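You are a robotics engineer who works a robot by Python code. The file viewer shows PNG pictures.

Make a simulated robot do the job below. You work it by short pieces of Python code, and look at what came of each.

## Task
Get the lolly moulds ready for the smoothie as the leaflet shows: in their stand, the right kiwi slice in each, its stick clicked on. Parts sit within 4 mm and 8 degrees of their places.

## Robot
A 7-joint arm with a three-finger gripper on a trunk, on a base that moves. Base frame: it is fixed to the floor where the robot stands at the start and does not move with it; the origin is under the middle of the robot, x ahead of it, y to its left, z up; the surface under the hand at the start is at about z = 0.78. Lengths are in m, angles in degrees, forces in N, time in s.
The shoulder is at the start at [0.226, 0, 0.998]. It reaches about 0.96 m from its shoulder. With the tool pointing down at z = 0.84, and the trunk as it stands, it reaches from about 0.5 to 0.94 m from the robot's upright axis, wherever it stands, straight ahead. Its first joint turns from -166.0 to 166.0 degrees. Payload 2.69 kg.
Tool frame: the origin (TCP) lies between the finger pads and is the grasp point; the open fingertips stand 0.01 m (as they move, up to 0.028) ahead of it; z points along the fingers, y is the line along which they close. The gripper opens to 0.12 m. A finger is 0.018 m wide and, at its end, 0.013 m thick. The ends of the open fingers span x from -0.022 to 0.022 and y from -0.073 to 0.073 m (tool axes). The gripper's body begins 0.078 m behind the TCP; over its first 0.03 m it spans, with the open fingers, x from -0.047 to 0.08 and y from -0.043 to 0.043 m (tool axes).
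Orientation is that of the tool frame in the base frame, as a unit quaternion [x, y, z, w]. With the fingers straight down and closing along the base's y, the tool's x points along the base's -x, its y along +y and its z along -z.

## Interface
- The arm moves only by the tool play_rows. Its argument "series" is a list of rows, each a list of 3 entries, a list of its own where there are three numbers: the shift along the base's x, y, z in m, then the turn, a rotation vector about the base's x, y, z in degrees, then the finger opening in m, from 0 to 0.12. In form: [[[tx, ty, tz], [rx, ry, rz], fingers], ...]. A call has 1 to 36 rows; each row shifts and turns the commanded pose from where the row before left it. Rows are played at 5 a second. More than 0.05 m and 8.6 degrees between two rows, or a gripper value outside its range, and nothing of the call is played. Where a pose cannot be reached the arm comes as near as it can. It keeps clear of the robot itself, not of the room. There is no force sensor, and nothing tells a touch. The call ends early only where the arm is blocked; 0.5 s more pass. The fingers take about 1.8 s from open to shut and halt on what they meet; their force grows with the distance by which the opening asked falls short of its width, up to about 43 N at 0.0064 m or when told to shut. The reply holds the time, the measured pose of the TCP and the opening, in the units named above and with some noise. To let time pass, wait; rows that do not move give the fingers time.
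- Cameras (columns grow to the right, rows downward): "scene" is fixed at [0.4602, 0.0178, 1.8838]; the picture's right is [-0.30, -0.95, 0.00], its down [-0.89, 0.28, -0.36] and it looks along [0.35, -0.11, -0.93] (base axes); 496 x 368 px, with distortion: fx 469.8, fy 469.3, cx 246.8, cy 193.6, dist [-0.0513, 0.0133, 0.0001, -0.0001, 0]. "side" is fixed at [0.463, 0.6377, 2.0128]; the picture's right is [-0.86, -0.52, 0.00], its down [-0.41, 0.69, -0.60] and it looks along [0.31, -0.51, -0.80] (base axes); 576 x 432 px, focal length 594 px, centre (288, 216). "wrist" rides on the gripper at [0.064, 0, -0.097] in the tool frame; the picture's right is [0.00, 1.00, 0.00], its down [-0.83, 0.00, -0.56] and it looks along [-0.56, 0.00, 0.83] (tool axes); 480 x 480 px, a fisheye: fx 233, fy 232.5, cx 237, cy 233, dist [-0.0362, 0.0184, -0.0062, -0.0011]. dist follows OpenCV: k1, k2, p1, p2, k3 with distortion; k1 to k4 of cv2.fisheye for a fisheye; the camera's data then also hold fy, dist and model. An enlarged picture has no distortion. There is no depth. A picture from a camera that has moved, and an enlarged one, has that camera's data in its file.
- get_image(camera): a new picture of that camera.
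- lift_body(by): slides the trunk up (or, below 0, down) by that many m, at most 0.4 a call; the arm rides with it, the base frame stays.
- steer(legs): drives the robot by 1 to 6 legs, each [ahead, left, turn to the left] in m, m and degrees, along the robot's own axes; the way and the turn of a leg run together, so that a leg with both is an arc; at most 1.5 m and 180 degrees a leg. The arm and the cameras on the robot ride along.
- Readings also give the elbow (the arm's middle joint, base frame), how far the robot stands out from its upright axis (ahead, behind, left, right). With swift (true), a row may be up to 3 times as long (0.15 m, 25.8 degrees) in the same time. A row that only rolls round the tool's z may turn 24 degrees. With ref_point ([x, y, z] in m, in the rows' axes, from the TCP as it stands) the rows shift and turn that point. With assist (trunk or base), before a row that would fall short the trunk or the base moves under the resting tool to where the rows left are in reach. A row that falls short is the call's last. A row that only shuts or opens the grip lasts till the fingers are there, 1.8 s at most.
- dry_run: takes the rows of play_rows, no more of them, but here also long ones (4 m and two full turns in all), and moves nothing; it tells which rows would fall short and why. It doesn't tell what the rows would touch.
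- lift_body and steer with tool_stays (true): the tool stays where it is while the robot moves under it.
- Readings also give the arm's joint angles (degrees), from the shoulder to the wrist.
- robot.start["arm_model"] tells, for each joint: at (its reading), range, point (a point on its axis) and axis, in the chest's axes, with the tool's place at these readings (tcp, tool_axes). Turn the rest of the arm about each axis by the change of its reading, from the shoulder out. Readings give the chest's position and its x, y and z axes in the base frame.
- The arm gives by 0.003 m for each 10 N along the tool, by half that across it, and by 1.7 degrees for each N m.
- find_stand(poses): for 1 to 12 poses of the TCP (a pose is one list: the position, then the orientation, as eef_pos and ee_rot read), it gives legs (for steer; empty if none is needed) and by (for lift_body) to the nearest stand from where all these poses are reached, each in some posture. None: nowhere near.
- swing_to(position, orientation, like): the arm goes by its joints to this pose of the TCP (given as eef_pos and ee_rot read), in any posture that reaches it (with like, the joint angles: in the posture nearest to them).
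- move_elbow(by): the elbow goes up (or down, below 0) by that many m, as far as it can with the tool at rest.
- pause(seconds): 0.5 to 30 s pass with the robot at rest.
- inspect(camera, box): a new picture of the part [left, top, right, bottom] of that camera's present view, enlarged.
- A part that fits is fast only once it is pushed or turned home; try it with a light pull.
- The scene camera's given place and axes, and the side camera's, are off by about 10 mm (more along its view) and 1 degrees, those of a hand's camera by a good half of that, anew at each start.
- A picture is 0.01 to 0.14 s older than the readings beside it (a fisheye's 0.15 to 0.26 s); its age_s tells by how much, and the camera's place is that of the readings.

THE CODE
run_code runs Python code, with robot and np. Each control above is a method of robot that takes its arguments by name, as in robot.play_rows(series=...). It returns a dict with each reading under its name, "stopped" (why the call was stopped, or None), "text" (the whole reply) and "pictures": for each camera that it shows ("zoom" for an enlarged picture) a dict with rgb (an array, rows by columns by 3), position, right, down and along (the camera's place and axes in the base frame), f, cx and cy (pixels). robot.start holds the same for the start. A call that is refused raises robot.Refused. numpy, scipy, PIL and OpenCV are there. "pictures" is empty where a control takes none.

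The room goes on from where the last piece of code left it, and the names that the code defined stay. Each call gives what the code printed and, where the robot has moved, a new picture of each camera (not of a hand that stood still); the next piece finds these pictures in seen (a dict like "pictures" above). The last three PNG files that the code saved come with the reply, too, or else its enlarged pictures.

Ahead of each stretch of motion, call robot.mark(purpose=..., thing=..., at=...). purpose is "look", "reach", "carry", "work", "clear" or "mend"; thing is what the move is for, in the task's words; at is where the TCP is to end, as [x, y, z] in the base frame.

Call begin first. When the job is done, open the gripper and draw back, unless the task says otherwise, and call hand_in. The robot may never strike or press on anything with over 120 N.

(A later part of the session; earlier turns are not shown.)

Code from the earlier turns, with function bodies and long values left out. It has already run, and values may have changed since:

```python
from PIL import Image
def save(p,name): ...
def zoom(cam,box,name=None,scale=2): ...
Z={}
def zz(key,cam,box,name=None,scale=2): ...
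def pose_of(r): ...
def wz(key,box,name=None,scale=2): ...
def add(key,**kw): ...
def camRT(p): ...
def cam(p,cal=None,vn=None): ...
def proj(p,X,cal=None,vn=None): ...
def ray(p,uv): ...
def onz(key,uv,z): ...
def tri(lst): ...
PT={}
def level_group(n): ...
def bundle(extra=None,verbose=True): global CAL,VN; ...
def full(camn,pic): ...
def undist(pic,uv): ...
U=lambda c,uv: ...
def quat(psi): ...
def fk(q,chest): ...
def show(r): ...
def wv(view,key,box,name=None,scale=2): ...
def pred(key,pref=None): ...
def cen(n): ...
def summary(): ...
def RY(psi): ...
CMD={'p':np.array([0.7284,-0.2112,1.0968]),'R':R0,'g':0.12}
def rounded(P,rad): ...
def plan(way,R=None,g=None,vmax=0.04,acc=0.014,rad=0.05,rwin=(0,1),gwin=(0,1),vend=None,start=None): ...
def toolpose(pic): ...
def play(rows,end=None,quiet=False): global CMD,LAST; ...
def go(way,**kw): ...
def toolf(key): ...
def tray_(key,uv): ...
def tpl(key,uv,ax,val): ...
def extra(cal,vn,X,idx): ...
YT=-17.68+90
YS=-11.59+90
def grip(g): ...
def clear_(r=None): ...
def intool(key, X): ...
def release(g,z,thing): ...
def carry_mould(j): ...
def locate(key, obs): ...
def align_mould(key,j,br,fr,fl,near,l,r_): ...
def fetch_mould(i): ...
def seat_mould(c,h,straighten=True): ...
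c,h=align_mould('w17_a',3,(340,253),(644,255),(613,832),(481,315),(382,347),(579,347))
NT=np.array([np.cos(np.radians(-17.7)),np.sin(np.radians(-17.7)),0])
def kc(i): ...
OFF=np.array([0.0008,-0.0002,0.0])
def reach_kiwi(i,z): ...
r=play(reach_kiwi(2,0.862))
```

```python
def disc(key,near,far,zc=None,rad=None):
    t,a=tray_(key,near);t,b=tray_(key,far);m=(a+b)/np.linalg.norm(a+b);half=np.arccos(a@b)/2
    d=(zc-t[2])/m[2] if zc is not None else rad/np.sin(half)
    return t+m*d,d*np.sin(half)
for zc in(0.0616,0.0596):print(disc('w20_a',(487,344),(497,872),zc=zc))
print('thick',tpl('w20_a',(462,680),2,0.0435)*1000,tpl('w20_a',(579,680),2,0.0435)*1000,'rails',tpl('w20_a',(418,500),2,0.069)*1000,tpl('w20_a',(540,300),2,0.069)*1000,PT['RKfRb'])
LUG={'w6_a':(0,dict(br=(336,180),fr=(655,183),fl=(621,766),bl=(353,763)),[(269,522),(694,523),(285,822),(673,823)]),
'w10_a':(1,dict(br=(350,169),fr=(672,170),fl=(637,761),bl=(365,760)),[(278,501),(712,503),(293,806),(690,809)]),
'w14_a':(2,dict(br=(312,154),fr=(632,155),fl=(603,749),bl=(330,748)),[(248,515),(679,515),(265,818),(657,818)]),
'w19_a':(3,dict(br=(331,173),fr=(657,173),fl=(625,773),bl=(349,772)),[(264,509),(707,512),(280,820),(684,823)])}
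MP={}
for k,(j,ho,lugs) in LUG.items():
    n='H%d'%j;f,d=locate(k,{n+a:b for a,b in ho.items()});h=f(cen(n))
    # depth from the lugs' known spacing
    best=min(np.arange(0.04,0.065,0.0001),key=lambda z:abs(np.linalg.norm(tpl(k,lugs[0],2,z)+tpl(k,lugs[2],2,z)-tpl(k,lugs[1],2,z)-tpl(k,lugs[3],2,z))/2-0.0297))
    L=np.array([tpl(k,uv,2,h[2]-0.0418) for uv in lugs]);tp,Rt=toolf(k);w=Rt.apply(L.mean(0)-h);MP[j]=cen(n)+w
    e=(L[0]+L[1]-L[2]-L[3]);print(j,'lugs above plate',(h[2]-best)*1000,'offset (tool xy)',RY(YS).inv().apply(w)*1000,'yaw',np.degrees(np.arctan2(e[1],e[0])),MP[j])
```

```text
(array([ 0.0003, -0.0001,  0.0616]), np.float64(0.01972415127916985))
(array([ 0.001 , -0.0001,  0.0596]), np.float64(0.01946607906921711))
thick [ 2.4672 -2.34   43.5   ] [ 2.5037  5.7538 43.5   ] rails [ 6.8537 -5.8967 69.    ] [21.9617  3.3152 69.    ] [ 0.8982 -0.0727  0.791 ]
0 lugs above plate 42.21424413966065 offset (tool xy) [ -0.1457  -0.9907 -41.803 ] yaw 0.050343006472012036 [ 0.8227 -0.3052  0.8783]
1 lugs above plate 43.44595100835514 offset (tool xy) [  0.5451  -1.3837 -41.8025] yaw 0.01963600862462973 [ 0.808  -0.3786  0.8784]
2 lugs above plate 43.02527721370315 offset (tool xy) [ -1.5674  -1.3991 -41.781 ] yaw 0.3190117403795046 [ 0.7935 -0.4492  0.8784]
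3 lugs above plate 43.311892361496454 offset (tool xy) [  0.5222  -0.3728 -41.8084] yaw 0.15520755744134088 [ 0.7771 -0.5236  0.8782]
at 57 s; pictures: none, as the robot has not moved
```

```python
ZK=0.831
t=CMD['p']+CMD['R'].apply([0.0003,-0.001,0]);t[2]=ZK
rows,end=plan([t],g=0.022,vmax=0.02,acc=0.01,vend=0.006)
r=play(rows+grip(0.0055))
wv('w21','w21_a',[190,150,286,246],'a.png');print(toolf('w21_a')[0]-CMD['p'])
```

```text
t 59.2 rows 5 stopped None cmd [0.9419 0.0469 0.831 ] err mm [-0.9 -0.2  0. ] rot err [-0.09 -0.07  0.11] gap 0.0082
   q [-56.9, 96.1, 86.1, 92.7, 83.6, 93.6, 71.4] elbow [0.6326, 0.2291, 1.0406] chest [0.3078, -0.0487, 0.9989] quat [-0.591, 0.807, -0.001, 0.0]
[-0.0001  0.0003 -0.0001]
at 59 s; pictures: scene, wrist, side, a.png
```

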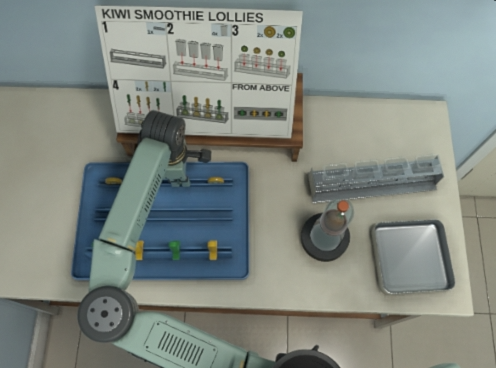

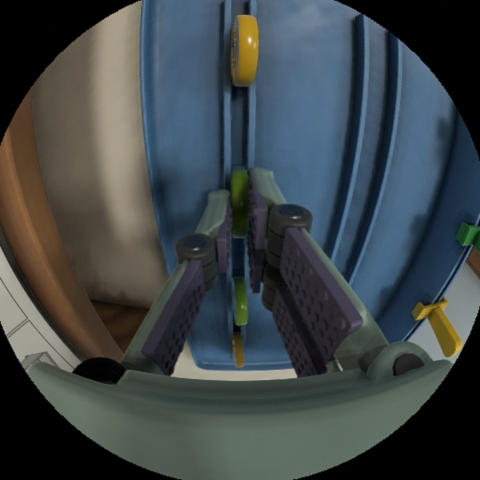

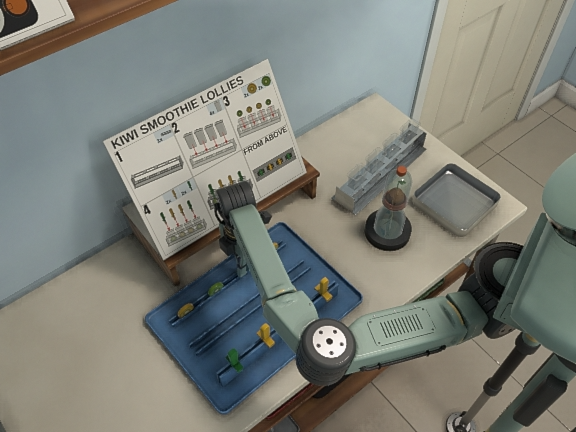

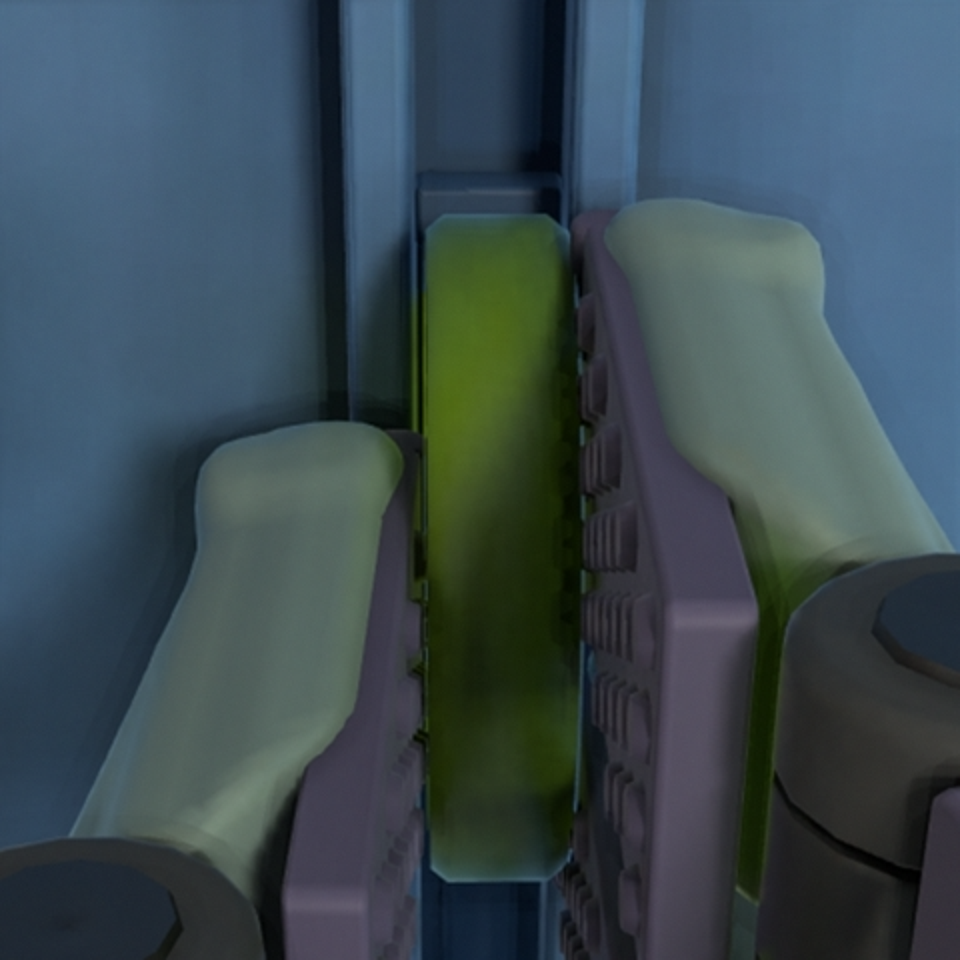

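```python
print(disc('w21_a',(495,214),(499,882),rad=0.0197))
def carry_kiwi(j,dx=0):
    h=MP[j]+OFF+RY(YS).apply([dx,0,0]);a=CMD['p']
    robot.mark(purpose='carry',thing='kiwi slice',at=[float(h[0]),float(h[1]),0.909])
    way=[[a[0],a[1],0.905],[0.822,-0.21,0.952],[h[0],h[1],0.952],[h[0],h[1],0.9085]]
    rows,end=plan(way,R=RY(YS),rad=[0.05,0.08,0.015],rwin=(0.2,0.8),vend=0.006,vmax=0.045)
    t=robot.dry_run(series=rows)['text'];assert t.startswith('every'),t
    return play(rows)
OFF=np.array([0.0004,-0.0003,0.0])
r=carry_kiwi(0);clear_()
wv('w22','w22_a',[180,135,300,255],'a.png');print(toolf('w22_a')[0]-CMD['p'])
```

```text
(array([ 0.0008, -0.0001,  0.0278]), np.float64(0.0197))
t 62.7 rows 16 stopped None cmd [ 0.8231 -0.3055  0.9085] err mm [ 0.3 -0.2  1.6] rot err [-0.   -0.    0.14] gap 0.0082
   q [-21.9, 109.7, 84.2, 101.5, 69.5, 91.6, 20.6] elbow [0.7351, 0.0467, 1.1231] chest [0.3076, -0.0485, 0.9991] quat [-0.633, 0.774, 0.0, 0.0]
   plant clearance upper/fore/elbow/hand [0.186 0.098 0.203 0.052]
[-0.0002 -0.      0.0022]
at 63 s; pictures: scene, wrist, side, a.png
```

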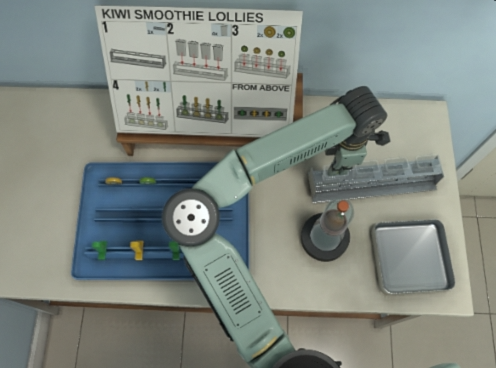

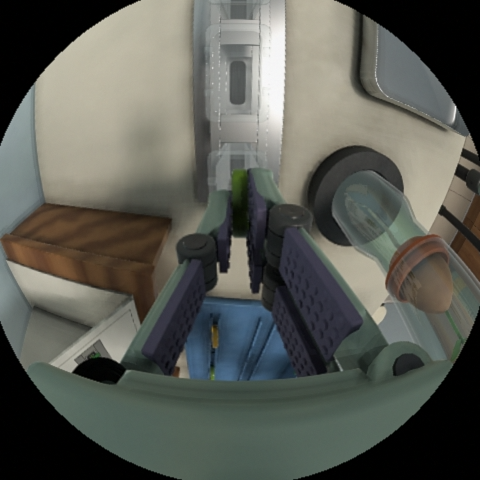

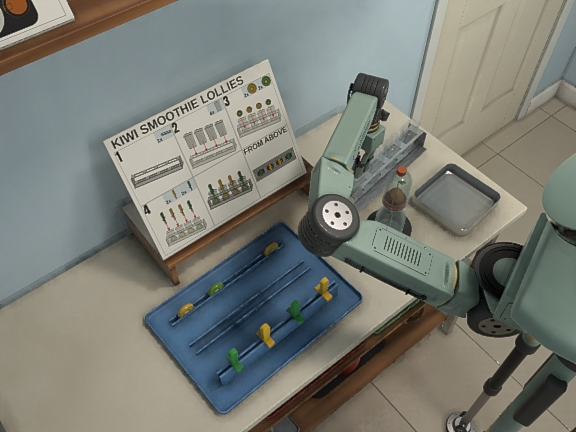

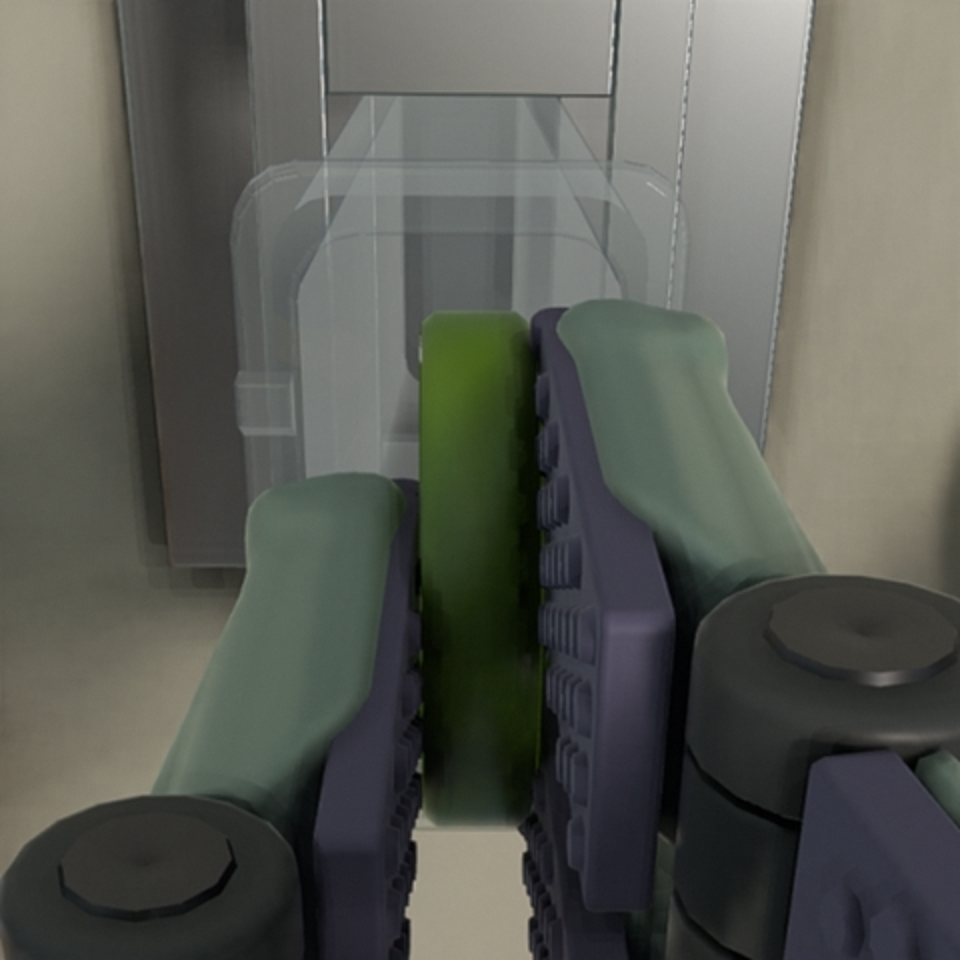

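```python
r=release(0.026,0.935,'kiwi slice')
wv('w23','w23_a',[190,115,286,211],'a.png');zz('t','scene',[300,150,382,211],'b.png')
```

```text
t 64.2 rows 3 stopped None cmd [ 0.8231 -0.3055  0.935 ] err mm [ 2.3 -0.7 -0.4] rot err [-0.   -0.    0.14] gap 0.0262
   q [-21.8, 111.4, 82.2, 99.7, 67.6, 93.6, 21.4] elbow [0.7321, 0.0438, 1.1331] chest [0.3078, -0.0487, 0.9989] quat [-0.633, 0.774, 0.0, 0.0]
at 64 s; pictures: scene, wrist, side, a.png, b.png
```

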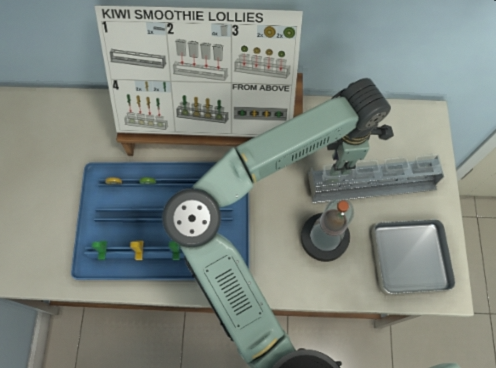

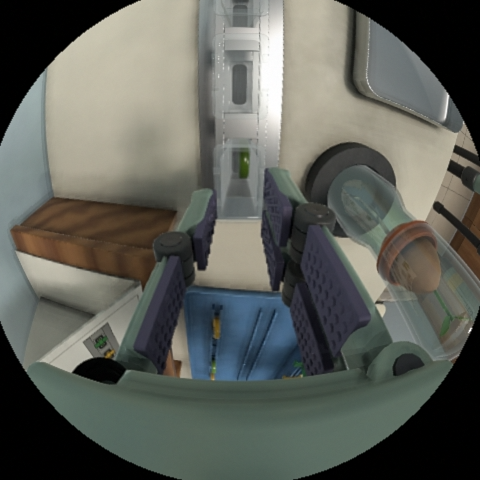

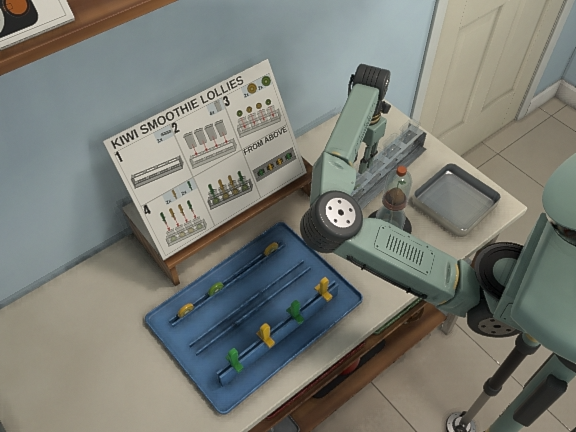

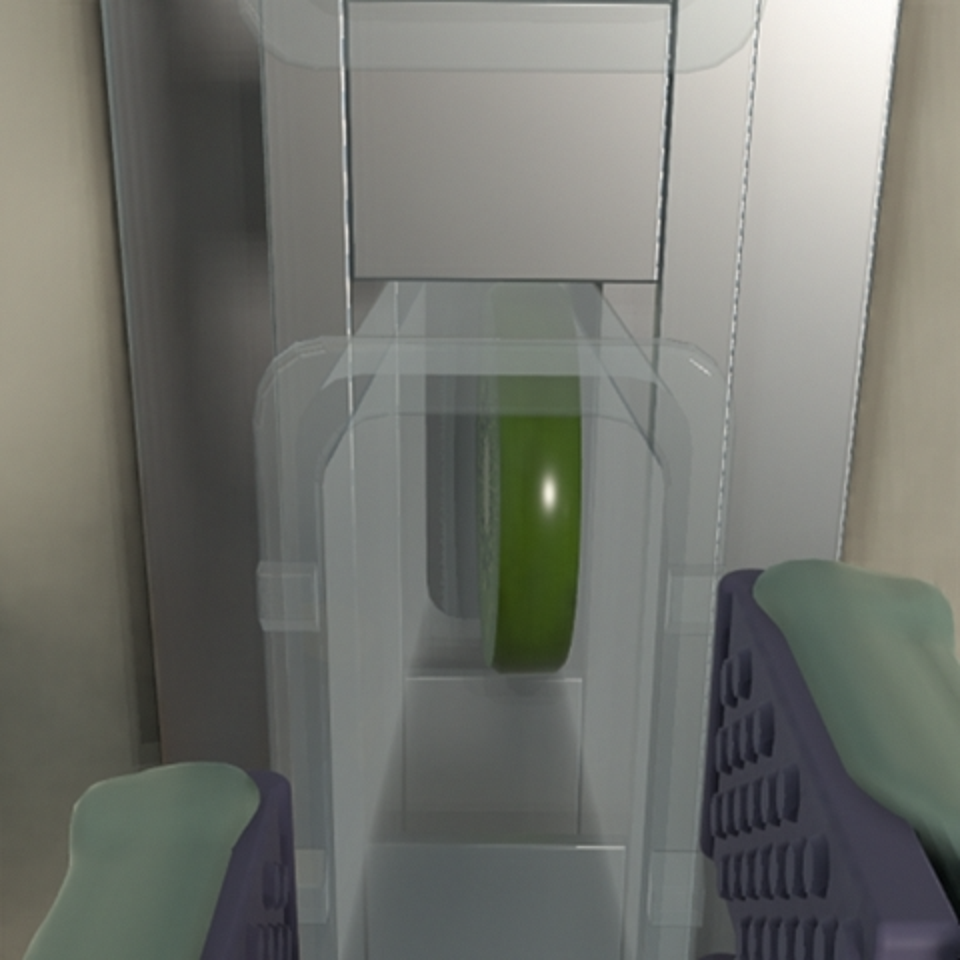

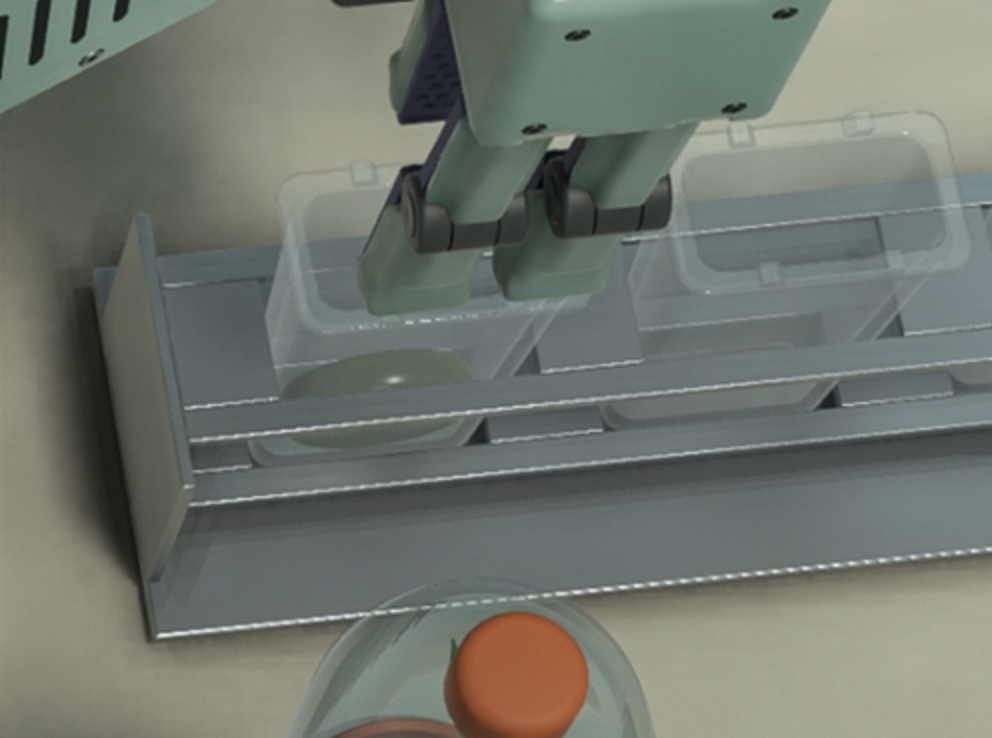

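```python
f,d=locate('w23_a',dict(H0br=(355,280),H0fr=(658,283),H0fl=(624,847),H0bl=(367,845)));h=f(cen('H0'));print('hole',h*1000)
zb=h[2]+0.0552-0.0012
c,rr=disc('w23_a',(532,284),(530,673),zc=zb-0.0198);print('kiwi',c*1000,rr)
print('lugs',np.mean([tpl('w23_a',uv,2,h[2]-0.0425) for uv in[(288,603),(697,605),(299,893),(675,895)]],0)*1000)
print('floor left edge',tpl('w23_a',(427,520),2,zb)*1000,'far',tpl('w23_a',(475,617),2,zb)*1000)
print('ridge',tpl('w23_a',(499,500),2,zb-0.038)*1000,tpl('w23_a',(582,500),2,zb-0.038)*1000,'low back edge',tpl('w23_a',(478,480),2,zb-0.001)*1000)
f,d=locate('w6_a',{'H0'+a:b for a,b in LUG['w6_a'][1].items()});h6=f(cen('H0'));z6=h6[2]+0.054
print('empty floor',tpl('w6_a',(421,440),2,z6)*1000,tpl('w6_a',(543,440),2,z6)*1000,tpl('w6_a',(482,528),2,z6)*1000,h6*1000)
```

```text
hole [-0.2186  1.0172 95.633 ]
kiwi [  0.0721   4.6985 129.833 ] 0.019833710544830865
lugs [ 0.1238 -0.318  53.133 ]
floor left edge [ -9.3992  -6.9664 149.633 ] far [-21.0978  -1.2025 149.633 ]
ridge [  3.318    1.0056 111.633 ] [  3.354    9.2608 111.633 ] low back edge [ -4.4524  -0.9444 148.633 ]
empty floor [-11.502   -7.4346 147.6142] [-11.4405   6.5816 147.6142] [-21.7942  -0.3497 147.6142] [-0.6562  0.0656 93.6142]
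at 64 s; pictures: none, as the robot has not moved
```

```python
wv('w23','w23_b',[220,135,266,190],'a.png');p=Z['w23_b'];print(p['f'],p['cx'],p['cy'])
im=np.asarray(p['rgb']).astype(float);im=np.clip((im-40)*1.8,0,255).astype(np.uint8)
Image.fromarray(im).resize((960,960),Image.BICUBIC).save('a.png')
zz('t','side',[338,165,386,215],'b.png')
zz('t2','side',[170,280,240,330],'c.png')
```

```text
1790.6 189.8 814.3
at 64 s; pictures: a.png, b.png, c.png
```

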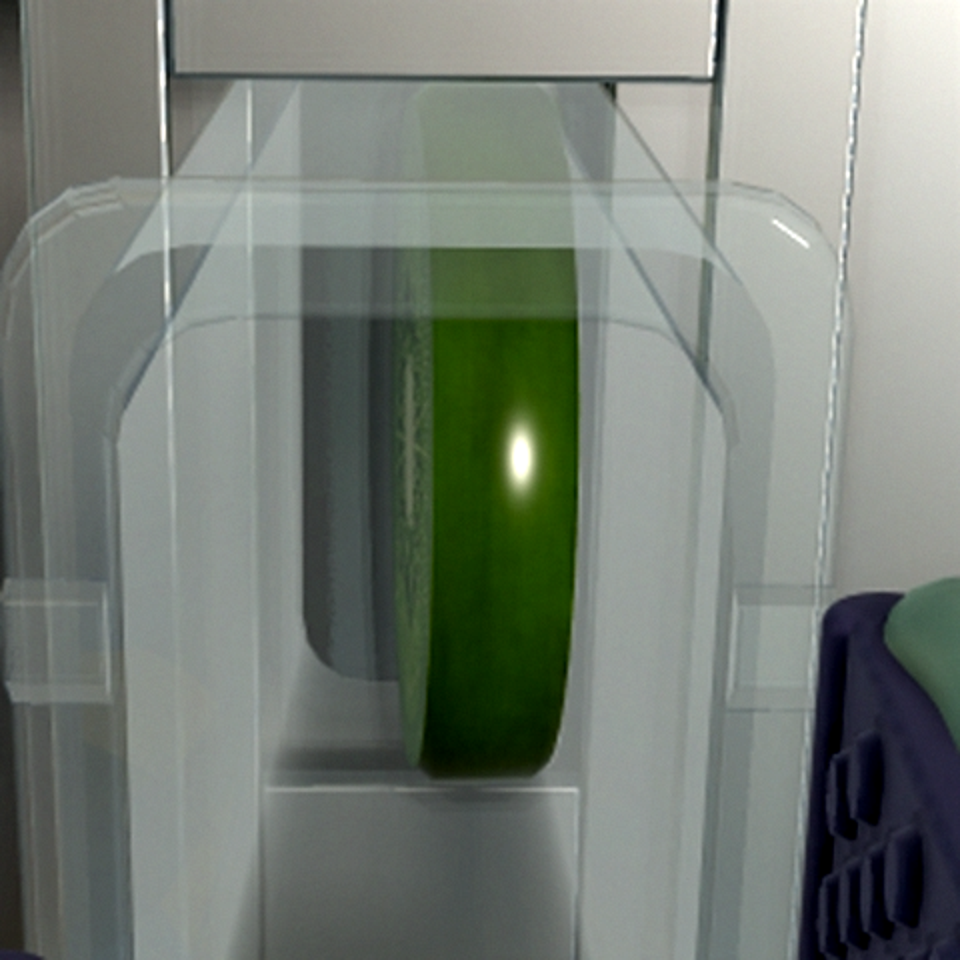

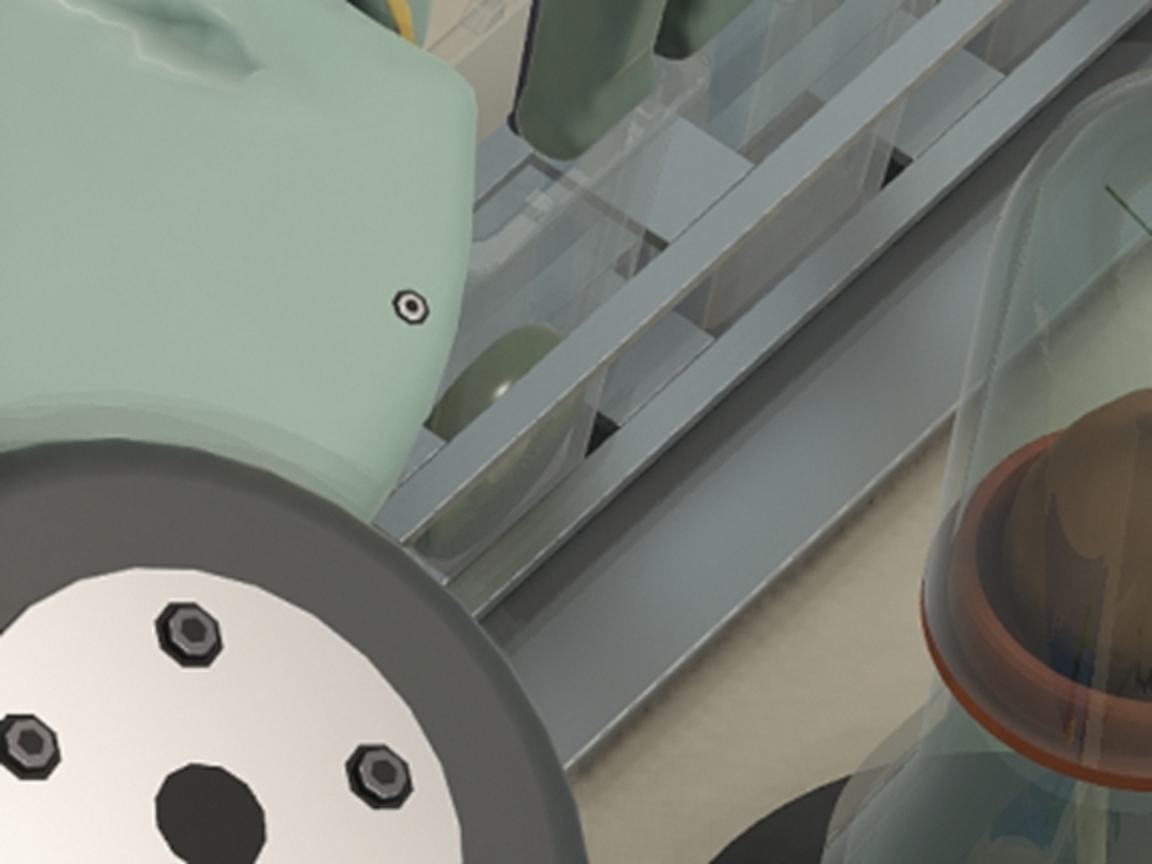

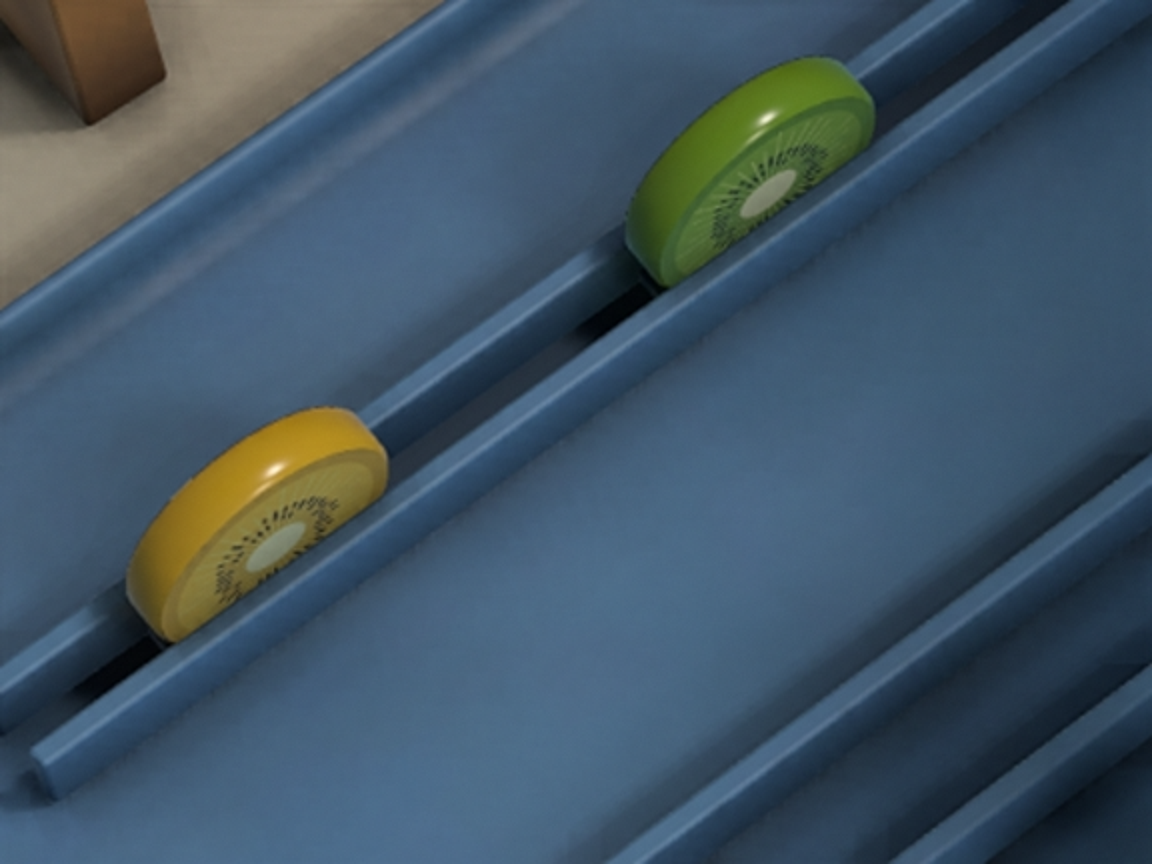

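```python
k='w23_b'
c,rr=disc(k,(484,85),(485,779),zc=zb-0.0198);print('kiwi',c*1000,rr)
print('core back face',tpl(k,(410,445),2,zb-0.0198)*1000)
print('floor left',tpl(k,(303,500),2,zb)*1000)
print('ridge',tpl(k,(433,480),2,zb-0.038)*1000,tpl(k,(580,480),2,zb-0.038)*1000,'low',tpl(k,(393,450),2,zb-0.001)*1000)
print('lugs',tpl(k,(57,650),2,h[2]-0.0425)*1000,tpl(k,(781,655),2,h[2]-0.0425)*1000)
print('lower hole',tpl(k,(268,790),2,h[2]+0.040)*1000,tpl(k,(577,790),2,h[2]+0.04)*1000)
print('top hole',tpl(k,(172,75),2,h[2])*1000,tpl(k,(715,79),2,h[2])*1000)
```

```text
kiwi [  0.0175   4.4566 129.833 ] 0.01987676993806053
core back face [ -0.1796  -0.0588 129.833 ]
floor left [ -9.0674  -6.9898 149.633 ]
ridge [  2.7342   1.0912 111.633 ] [  2.7701   9.3153 111.633 ] low [ -5.4991  -1.0169 148.633 ]
lugs [ 11.8901 -15.0608  53.133 ] [11.8135 14.5388 53.133 ]
lower hole [-24.0063  -9.1362 135.633 ] [-23.916   11.1452 135.633 ]
top hole [ 26.5049 -12.062   95.633 ] [26.4365 14.321  95.633 ]
at 64 s; pictures: none, as the robot has not moved
```

```python
def fetch_kiwi(i):
    m=kc(i)+np.array([0.0016,-0.0007,0])
    robot.mark(purpose='reach',thing='kiwi slice',at=[float(m[0]),float(m[1]),ZK])
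    way=[[0.818,-0.22,0.95],[m[0],m[1],0.915],[m[0],m[1],ZK]]
    rows,end=plan(way,R=RY(YT),rad=[0.1,0.04],rwin=(0,0.7),vend=0.006,vmax=0.045)
    t=robot.dry_run(series=rows)['text'];assert t.startswith('every'),t
    return play(rows+grip(0.0055))
r=fetch_kiwi(3)
wv('w24','w24_a',[190,150,286,246],'a.png');print(toolf('w24_a')[0]-CMD['p'])
zz('t','side',[338,165,386,215],'b.png')
```

```text
t 68.1 rows 14 stopped None cmd [ 0.9161 -0.0344  0.831 ] err mm [ 0.7 -0.3  0. ] rot err [-0.07  0.09  0.11] gap 0.0084
   q [-52.5, 97.6, 86.5, 100.6, 81.8, 92.0, 59.2] elbow [0.6515, 0.2142, 1.0481] chest [0.3078, -0.0487, 0.9989] quat [-0.591, 0.807, 0.0, -0.001]
[ 0.0001 -0.001  -0.0002]
at 68 s; pictures: scene, wrist, side, a.png, b.png
```

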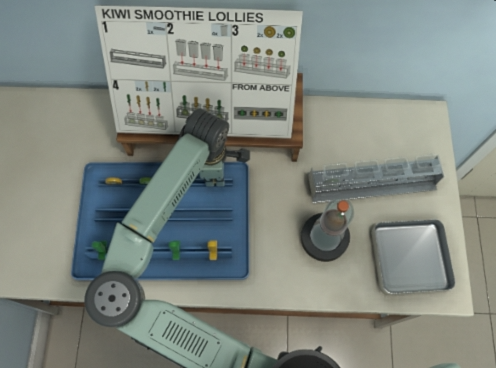

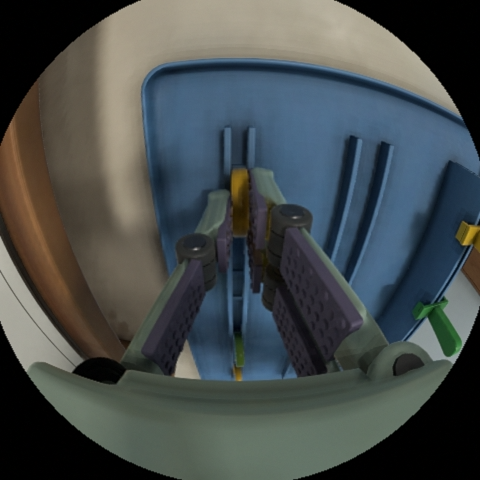

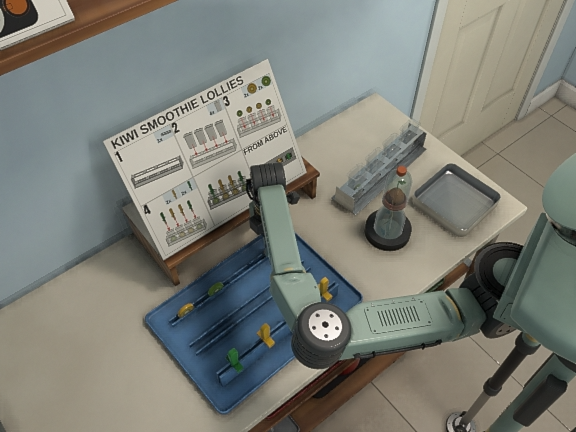

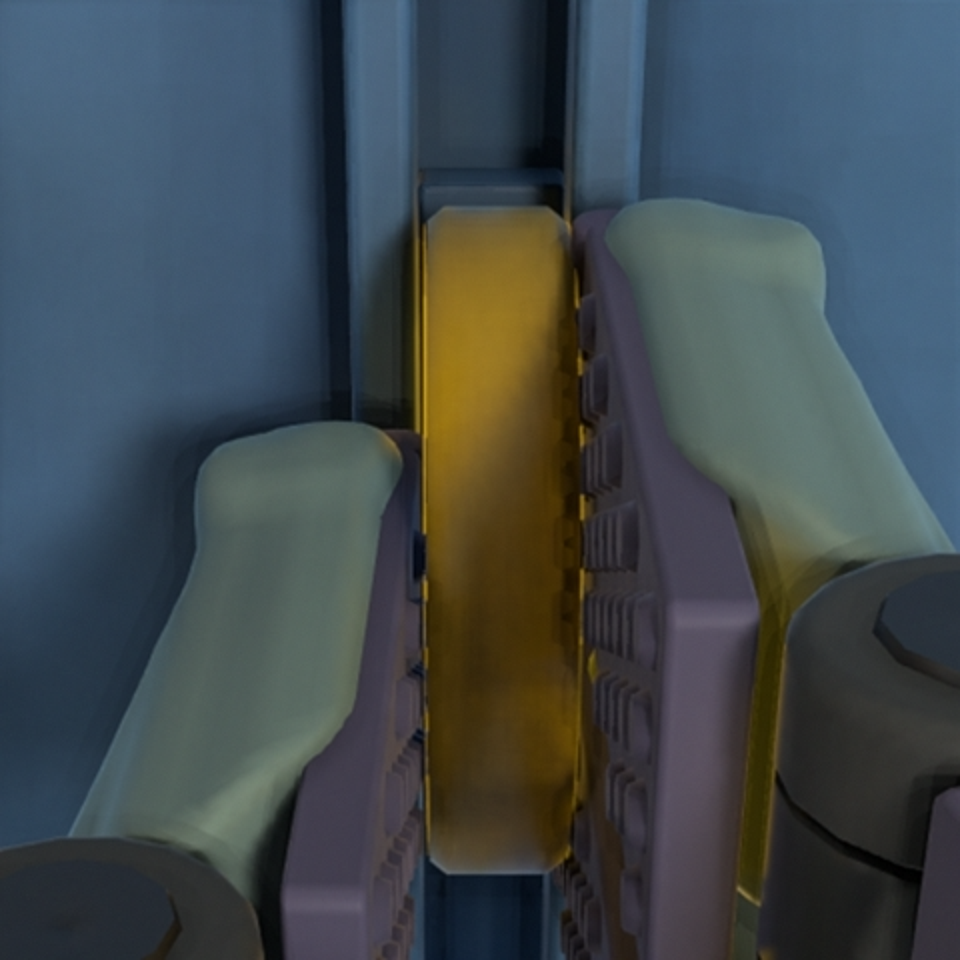

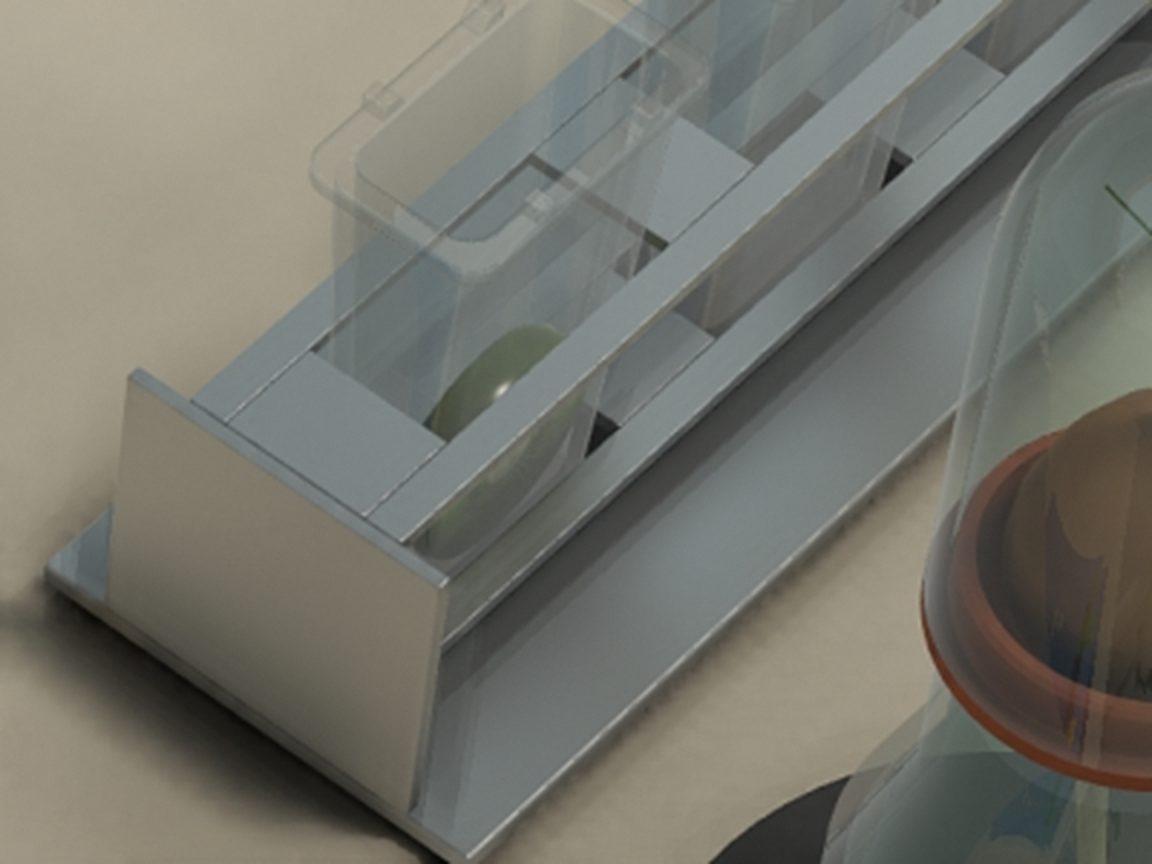

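```python
def carry_kiwi(j,dx=0):
    h=MP[j]+OFF+RY(YS).apply([dx,0,0]);a=CMD['p']
    robot.mark(purpose='carry',thing='kiwi slice',at=[float(h[0]),float(h[1]),0.907])
    way=[[a[0],a[1],0.905],[0.822,-0.21,0.952],[h[0],h[1],0.952],[h[0],h[1],0.917]]
    rows,end=plan(way,R=RY(YS),rad=[0.05,0.08,0.015],rwin=(0.2,0.8),vend=0.008,vmax=0.045)
    t=robot.dry_run(series=rows)['text'];assert t.startswith('every'),t
    return play(rows)
OFF=np.array([0.0012,-0.0003,0.0])
r=carry_kiwi(1,dx=-0.0007);clear_()
wv('w25','w25_a',[195,125,285,215],'a.png');print(toolf('w25_a')[0]-CMD['p']);pred('w25_a')
```

```text
t 71.3 rows 14 stopped None cmd [ 0.8093 -0.3782  0.917 ] err mm [ 0.3  1.7 -1. ] rot err [ 0.25  0.06 -0.02] gap 0.0084
   q [-10.3, 108.4, 84.3, 94.2, 71.1, 94.2, 16.0] elbow [0.7481, -0.0252, 1.1153] chest [0.308, -0.0504, 0.9984] quat [-0.632, 0.775, 0.002, 0.001]
   plant clearance upper/fore/elbow/hand [0.143 0.084 0.142 0.088]
[-0.0014  0.0016 -0.001 ]
w25_a H1bl=(321,854),H1br=(304,191),H1fl=(630,860),H1fr=(668,197)
at 71 s; pictures: scene, wrist, side, a.png
```

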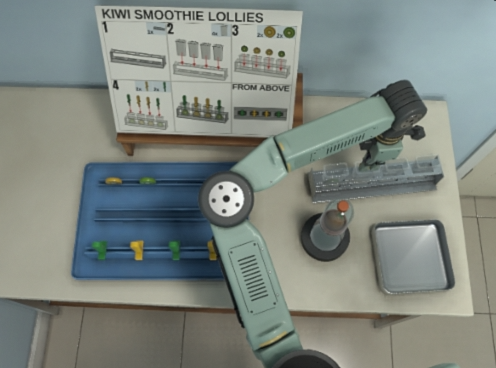

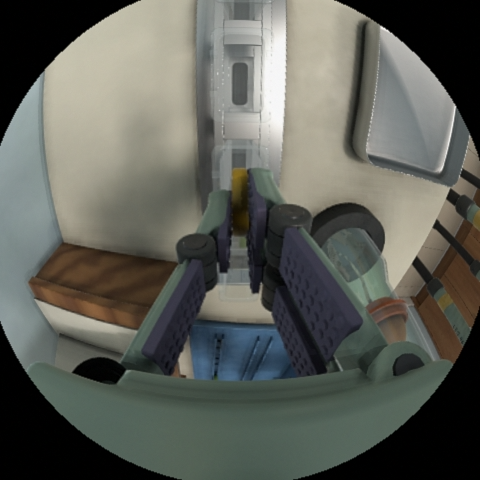

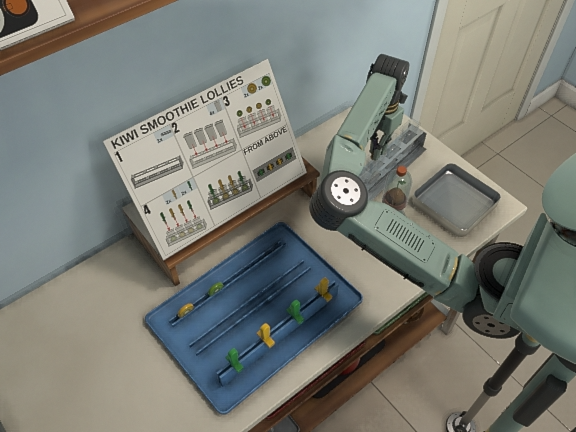

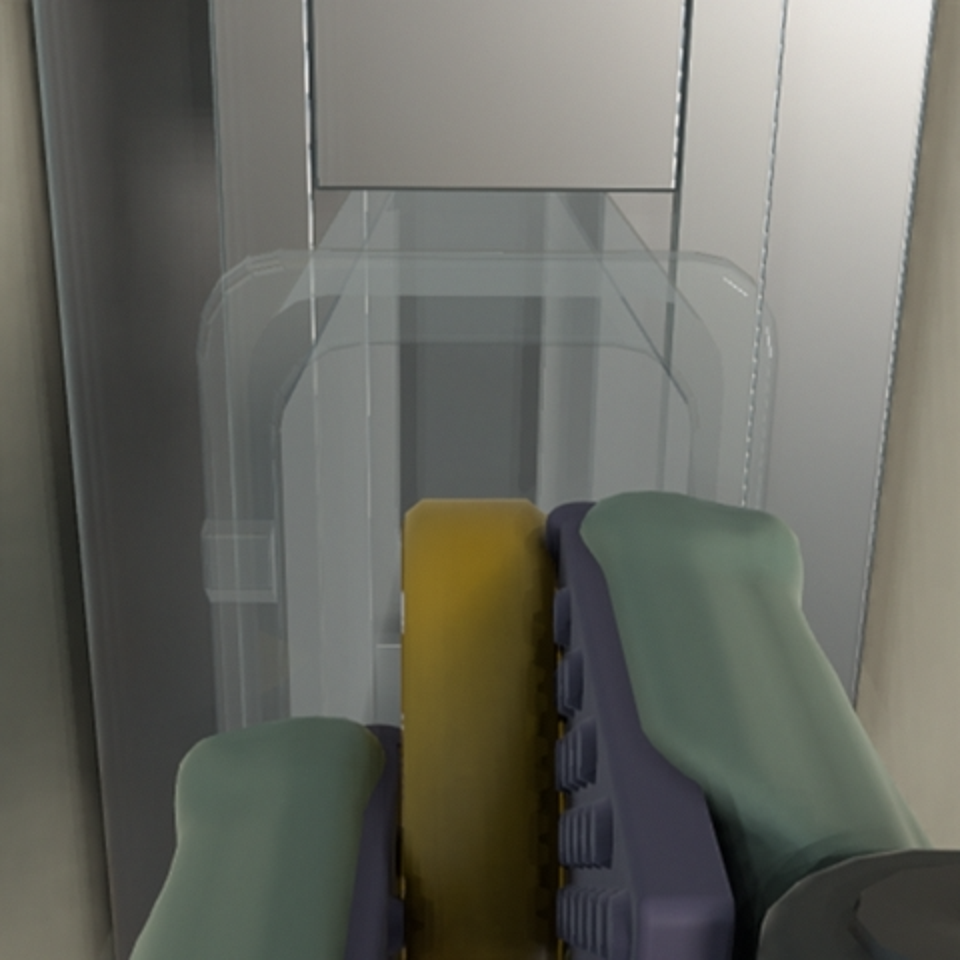

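```python
def centre_kiwi(k,fl,fr,ml,mr,near,knear,kx):
    zr=toolf(k)[0][2]-0.876
    yf=(tpl(k,fl,2,zr+0.0935)[1]+tpl(k,fr,2,zr+0.0935)[1])/2;ym=(tpl(k,ml,2,zr)[1]+tpl(k,mr,2,zr)[1])/2
    xm=tpl(k,near,2,zr)[0]-0.0292;yk=tpl(k,knear,2,0.034)[1]
    print('floor y',yf*1000,'mouth y',ym*1000,'mouth x',xm*1000,'kiwi y',yk*1000,'kiwi x',kx*1000)
    return np.array([xm-kx,yf-yk,0])
kx=disc('w24_a',(498,207),(499,874),zc=0.030)[0][0]
c=centre_kiwi('w25_a',(401,450),(540,450),(282,450),(692,450),(487,258),(473,505),kx);print(c*1000)
def drop_kiwi(c,key):
    t=CMD['p']+CMD['R'].apply(c);t[2]=0.9075
    rows,end=plan([t],vmax=0.008,acc=0.005,vend=0.003);play(rows)
    wv(key,key+'_a',[195,125,285,215],'a.png')
    release(0.026,0.935,'kiwi slice')
    wv(key+'r',key+'_b',[215,130,275,195],'b.png')
drop_kiwi(c,'w26')
```

```text
floor y 0.4823122802636282 mouth y 0.4588630137266295 mouth x 2.5710991032388173 kiwi y -0.40884744977643395 kiwi x 0.2330600365645502
[2.338  0.8912 0.    ]
t 72.2 rows 3 stopped None cmd [ 0.808  -0.3804  0.9075] err mm [ 1.4 -0.8  1.9] rot err [ 0.09  0.07 -0.02] gap 0.0084
   q [-10.0, 107.9, 84.9, 94.5, 71.6, 93.5, 15.6] elbow [0.7508, -0.0256, 1.1092] chest [0.3078, -0.0503, 0.9985] quat [-0.632, 0.775, 0.001, 0.0]
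t 73.7 rows 3 stopped None cmd [ 0.808  -0.3804  0.935 ] err mm [0.4 1.  0.2] rot err [ 0.09  0.07 -0.02] gap 0.026
   q [-9.8, 109.7, 83.0, 92.9, 69.8, 95.6, 16.3] elbow [0.7445, -0.0239, 1.1225] chest [0.3079, -0.0504, 0.9983] quat [-0.632, 0.775, 0.001, 0.0]
at 74 s; pictures: scene, wrist, side, a.png, b.png
```

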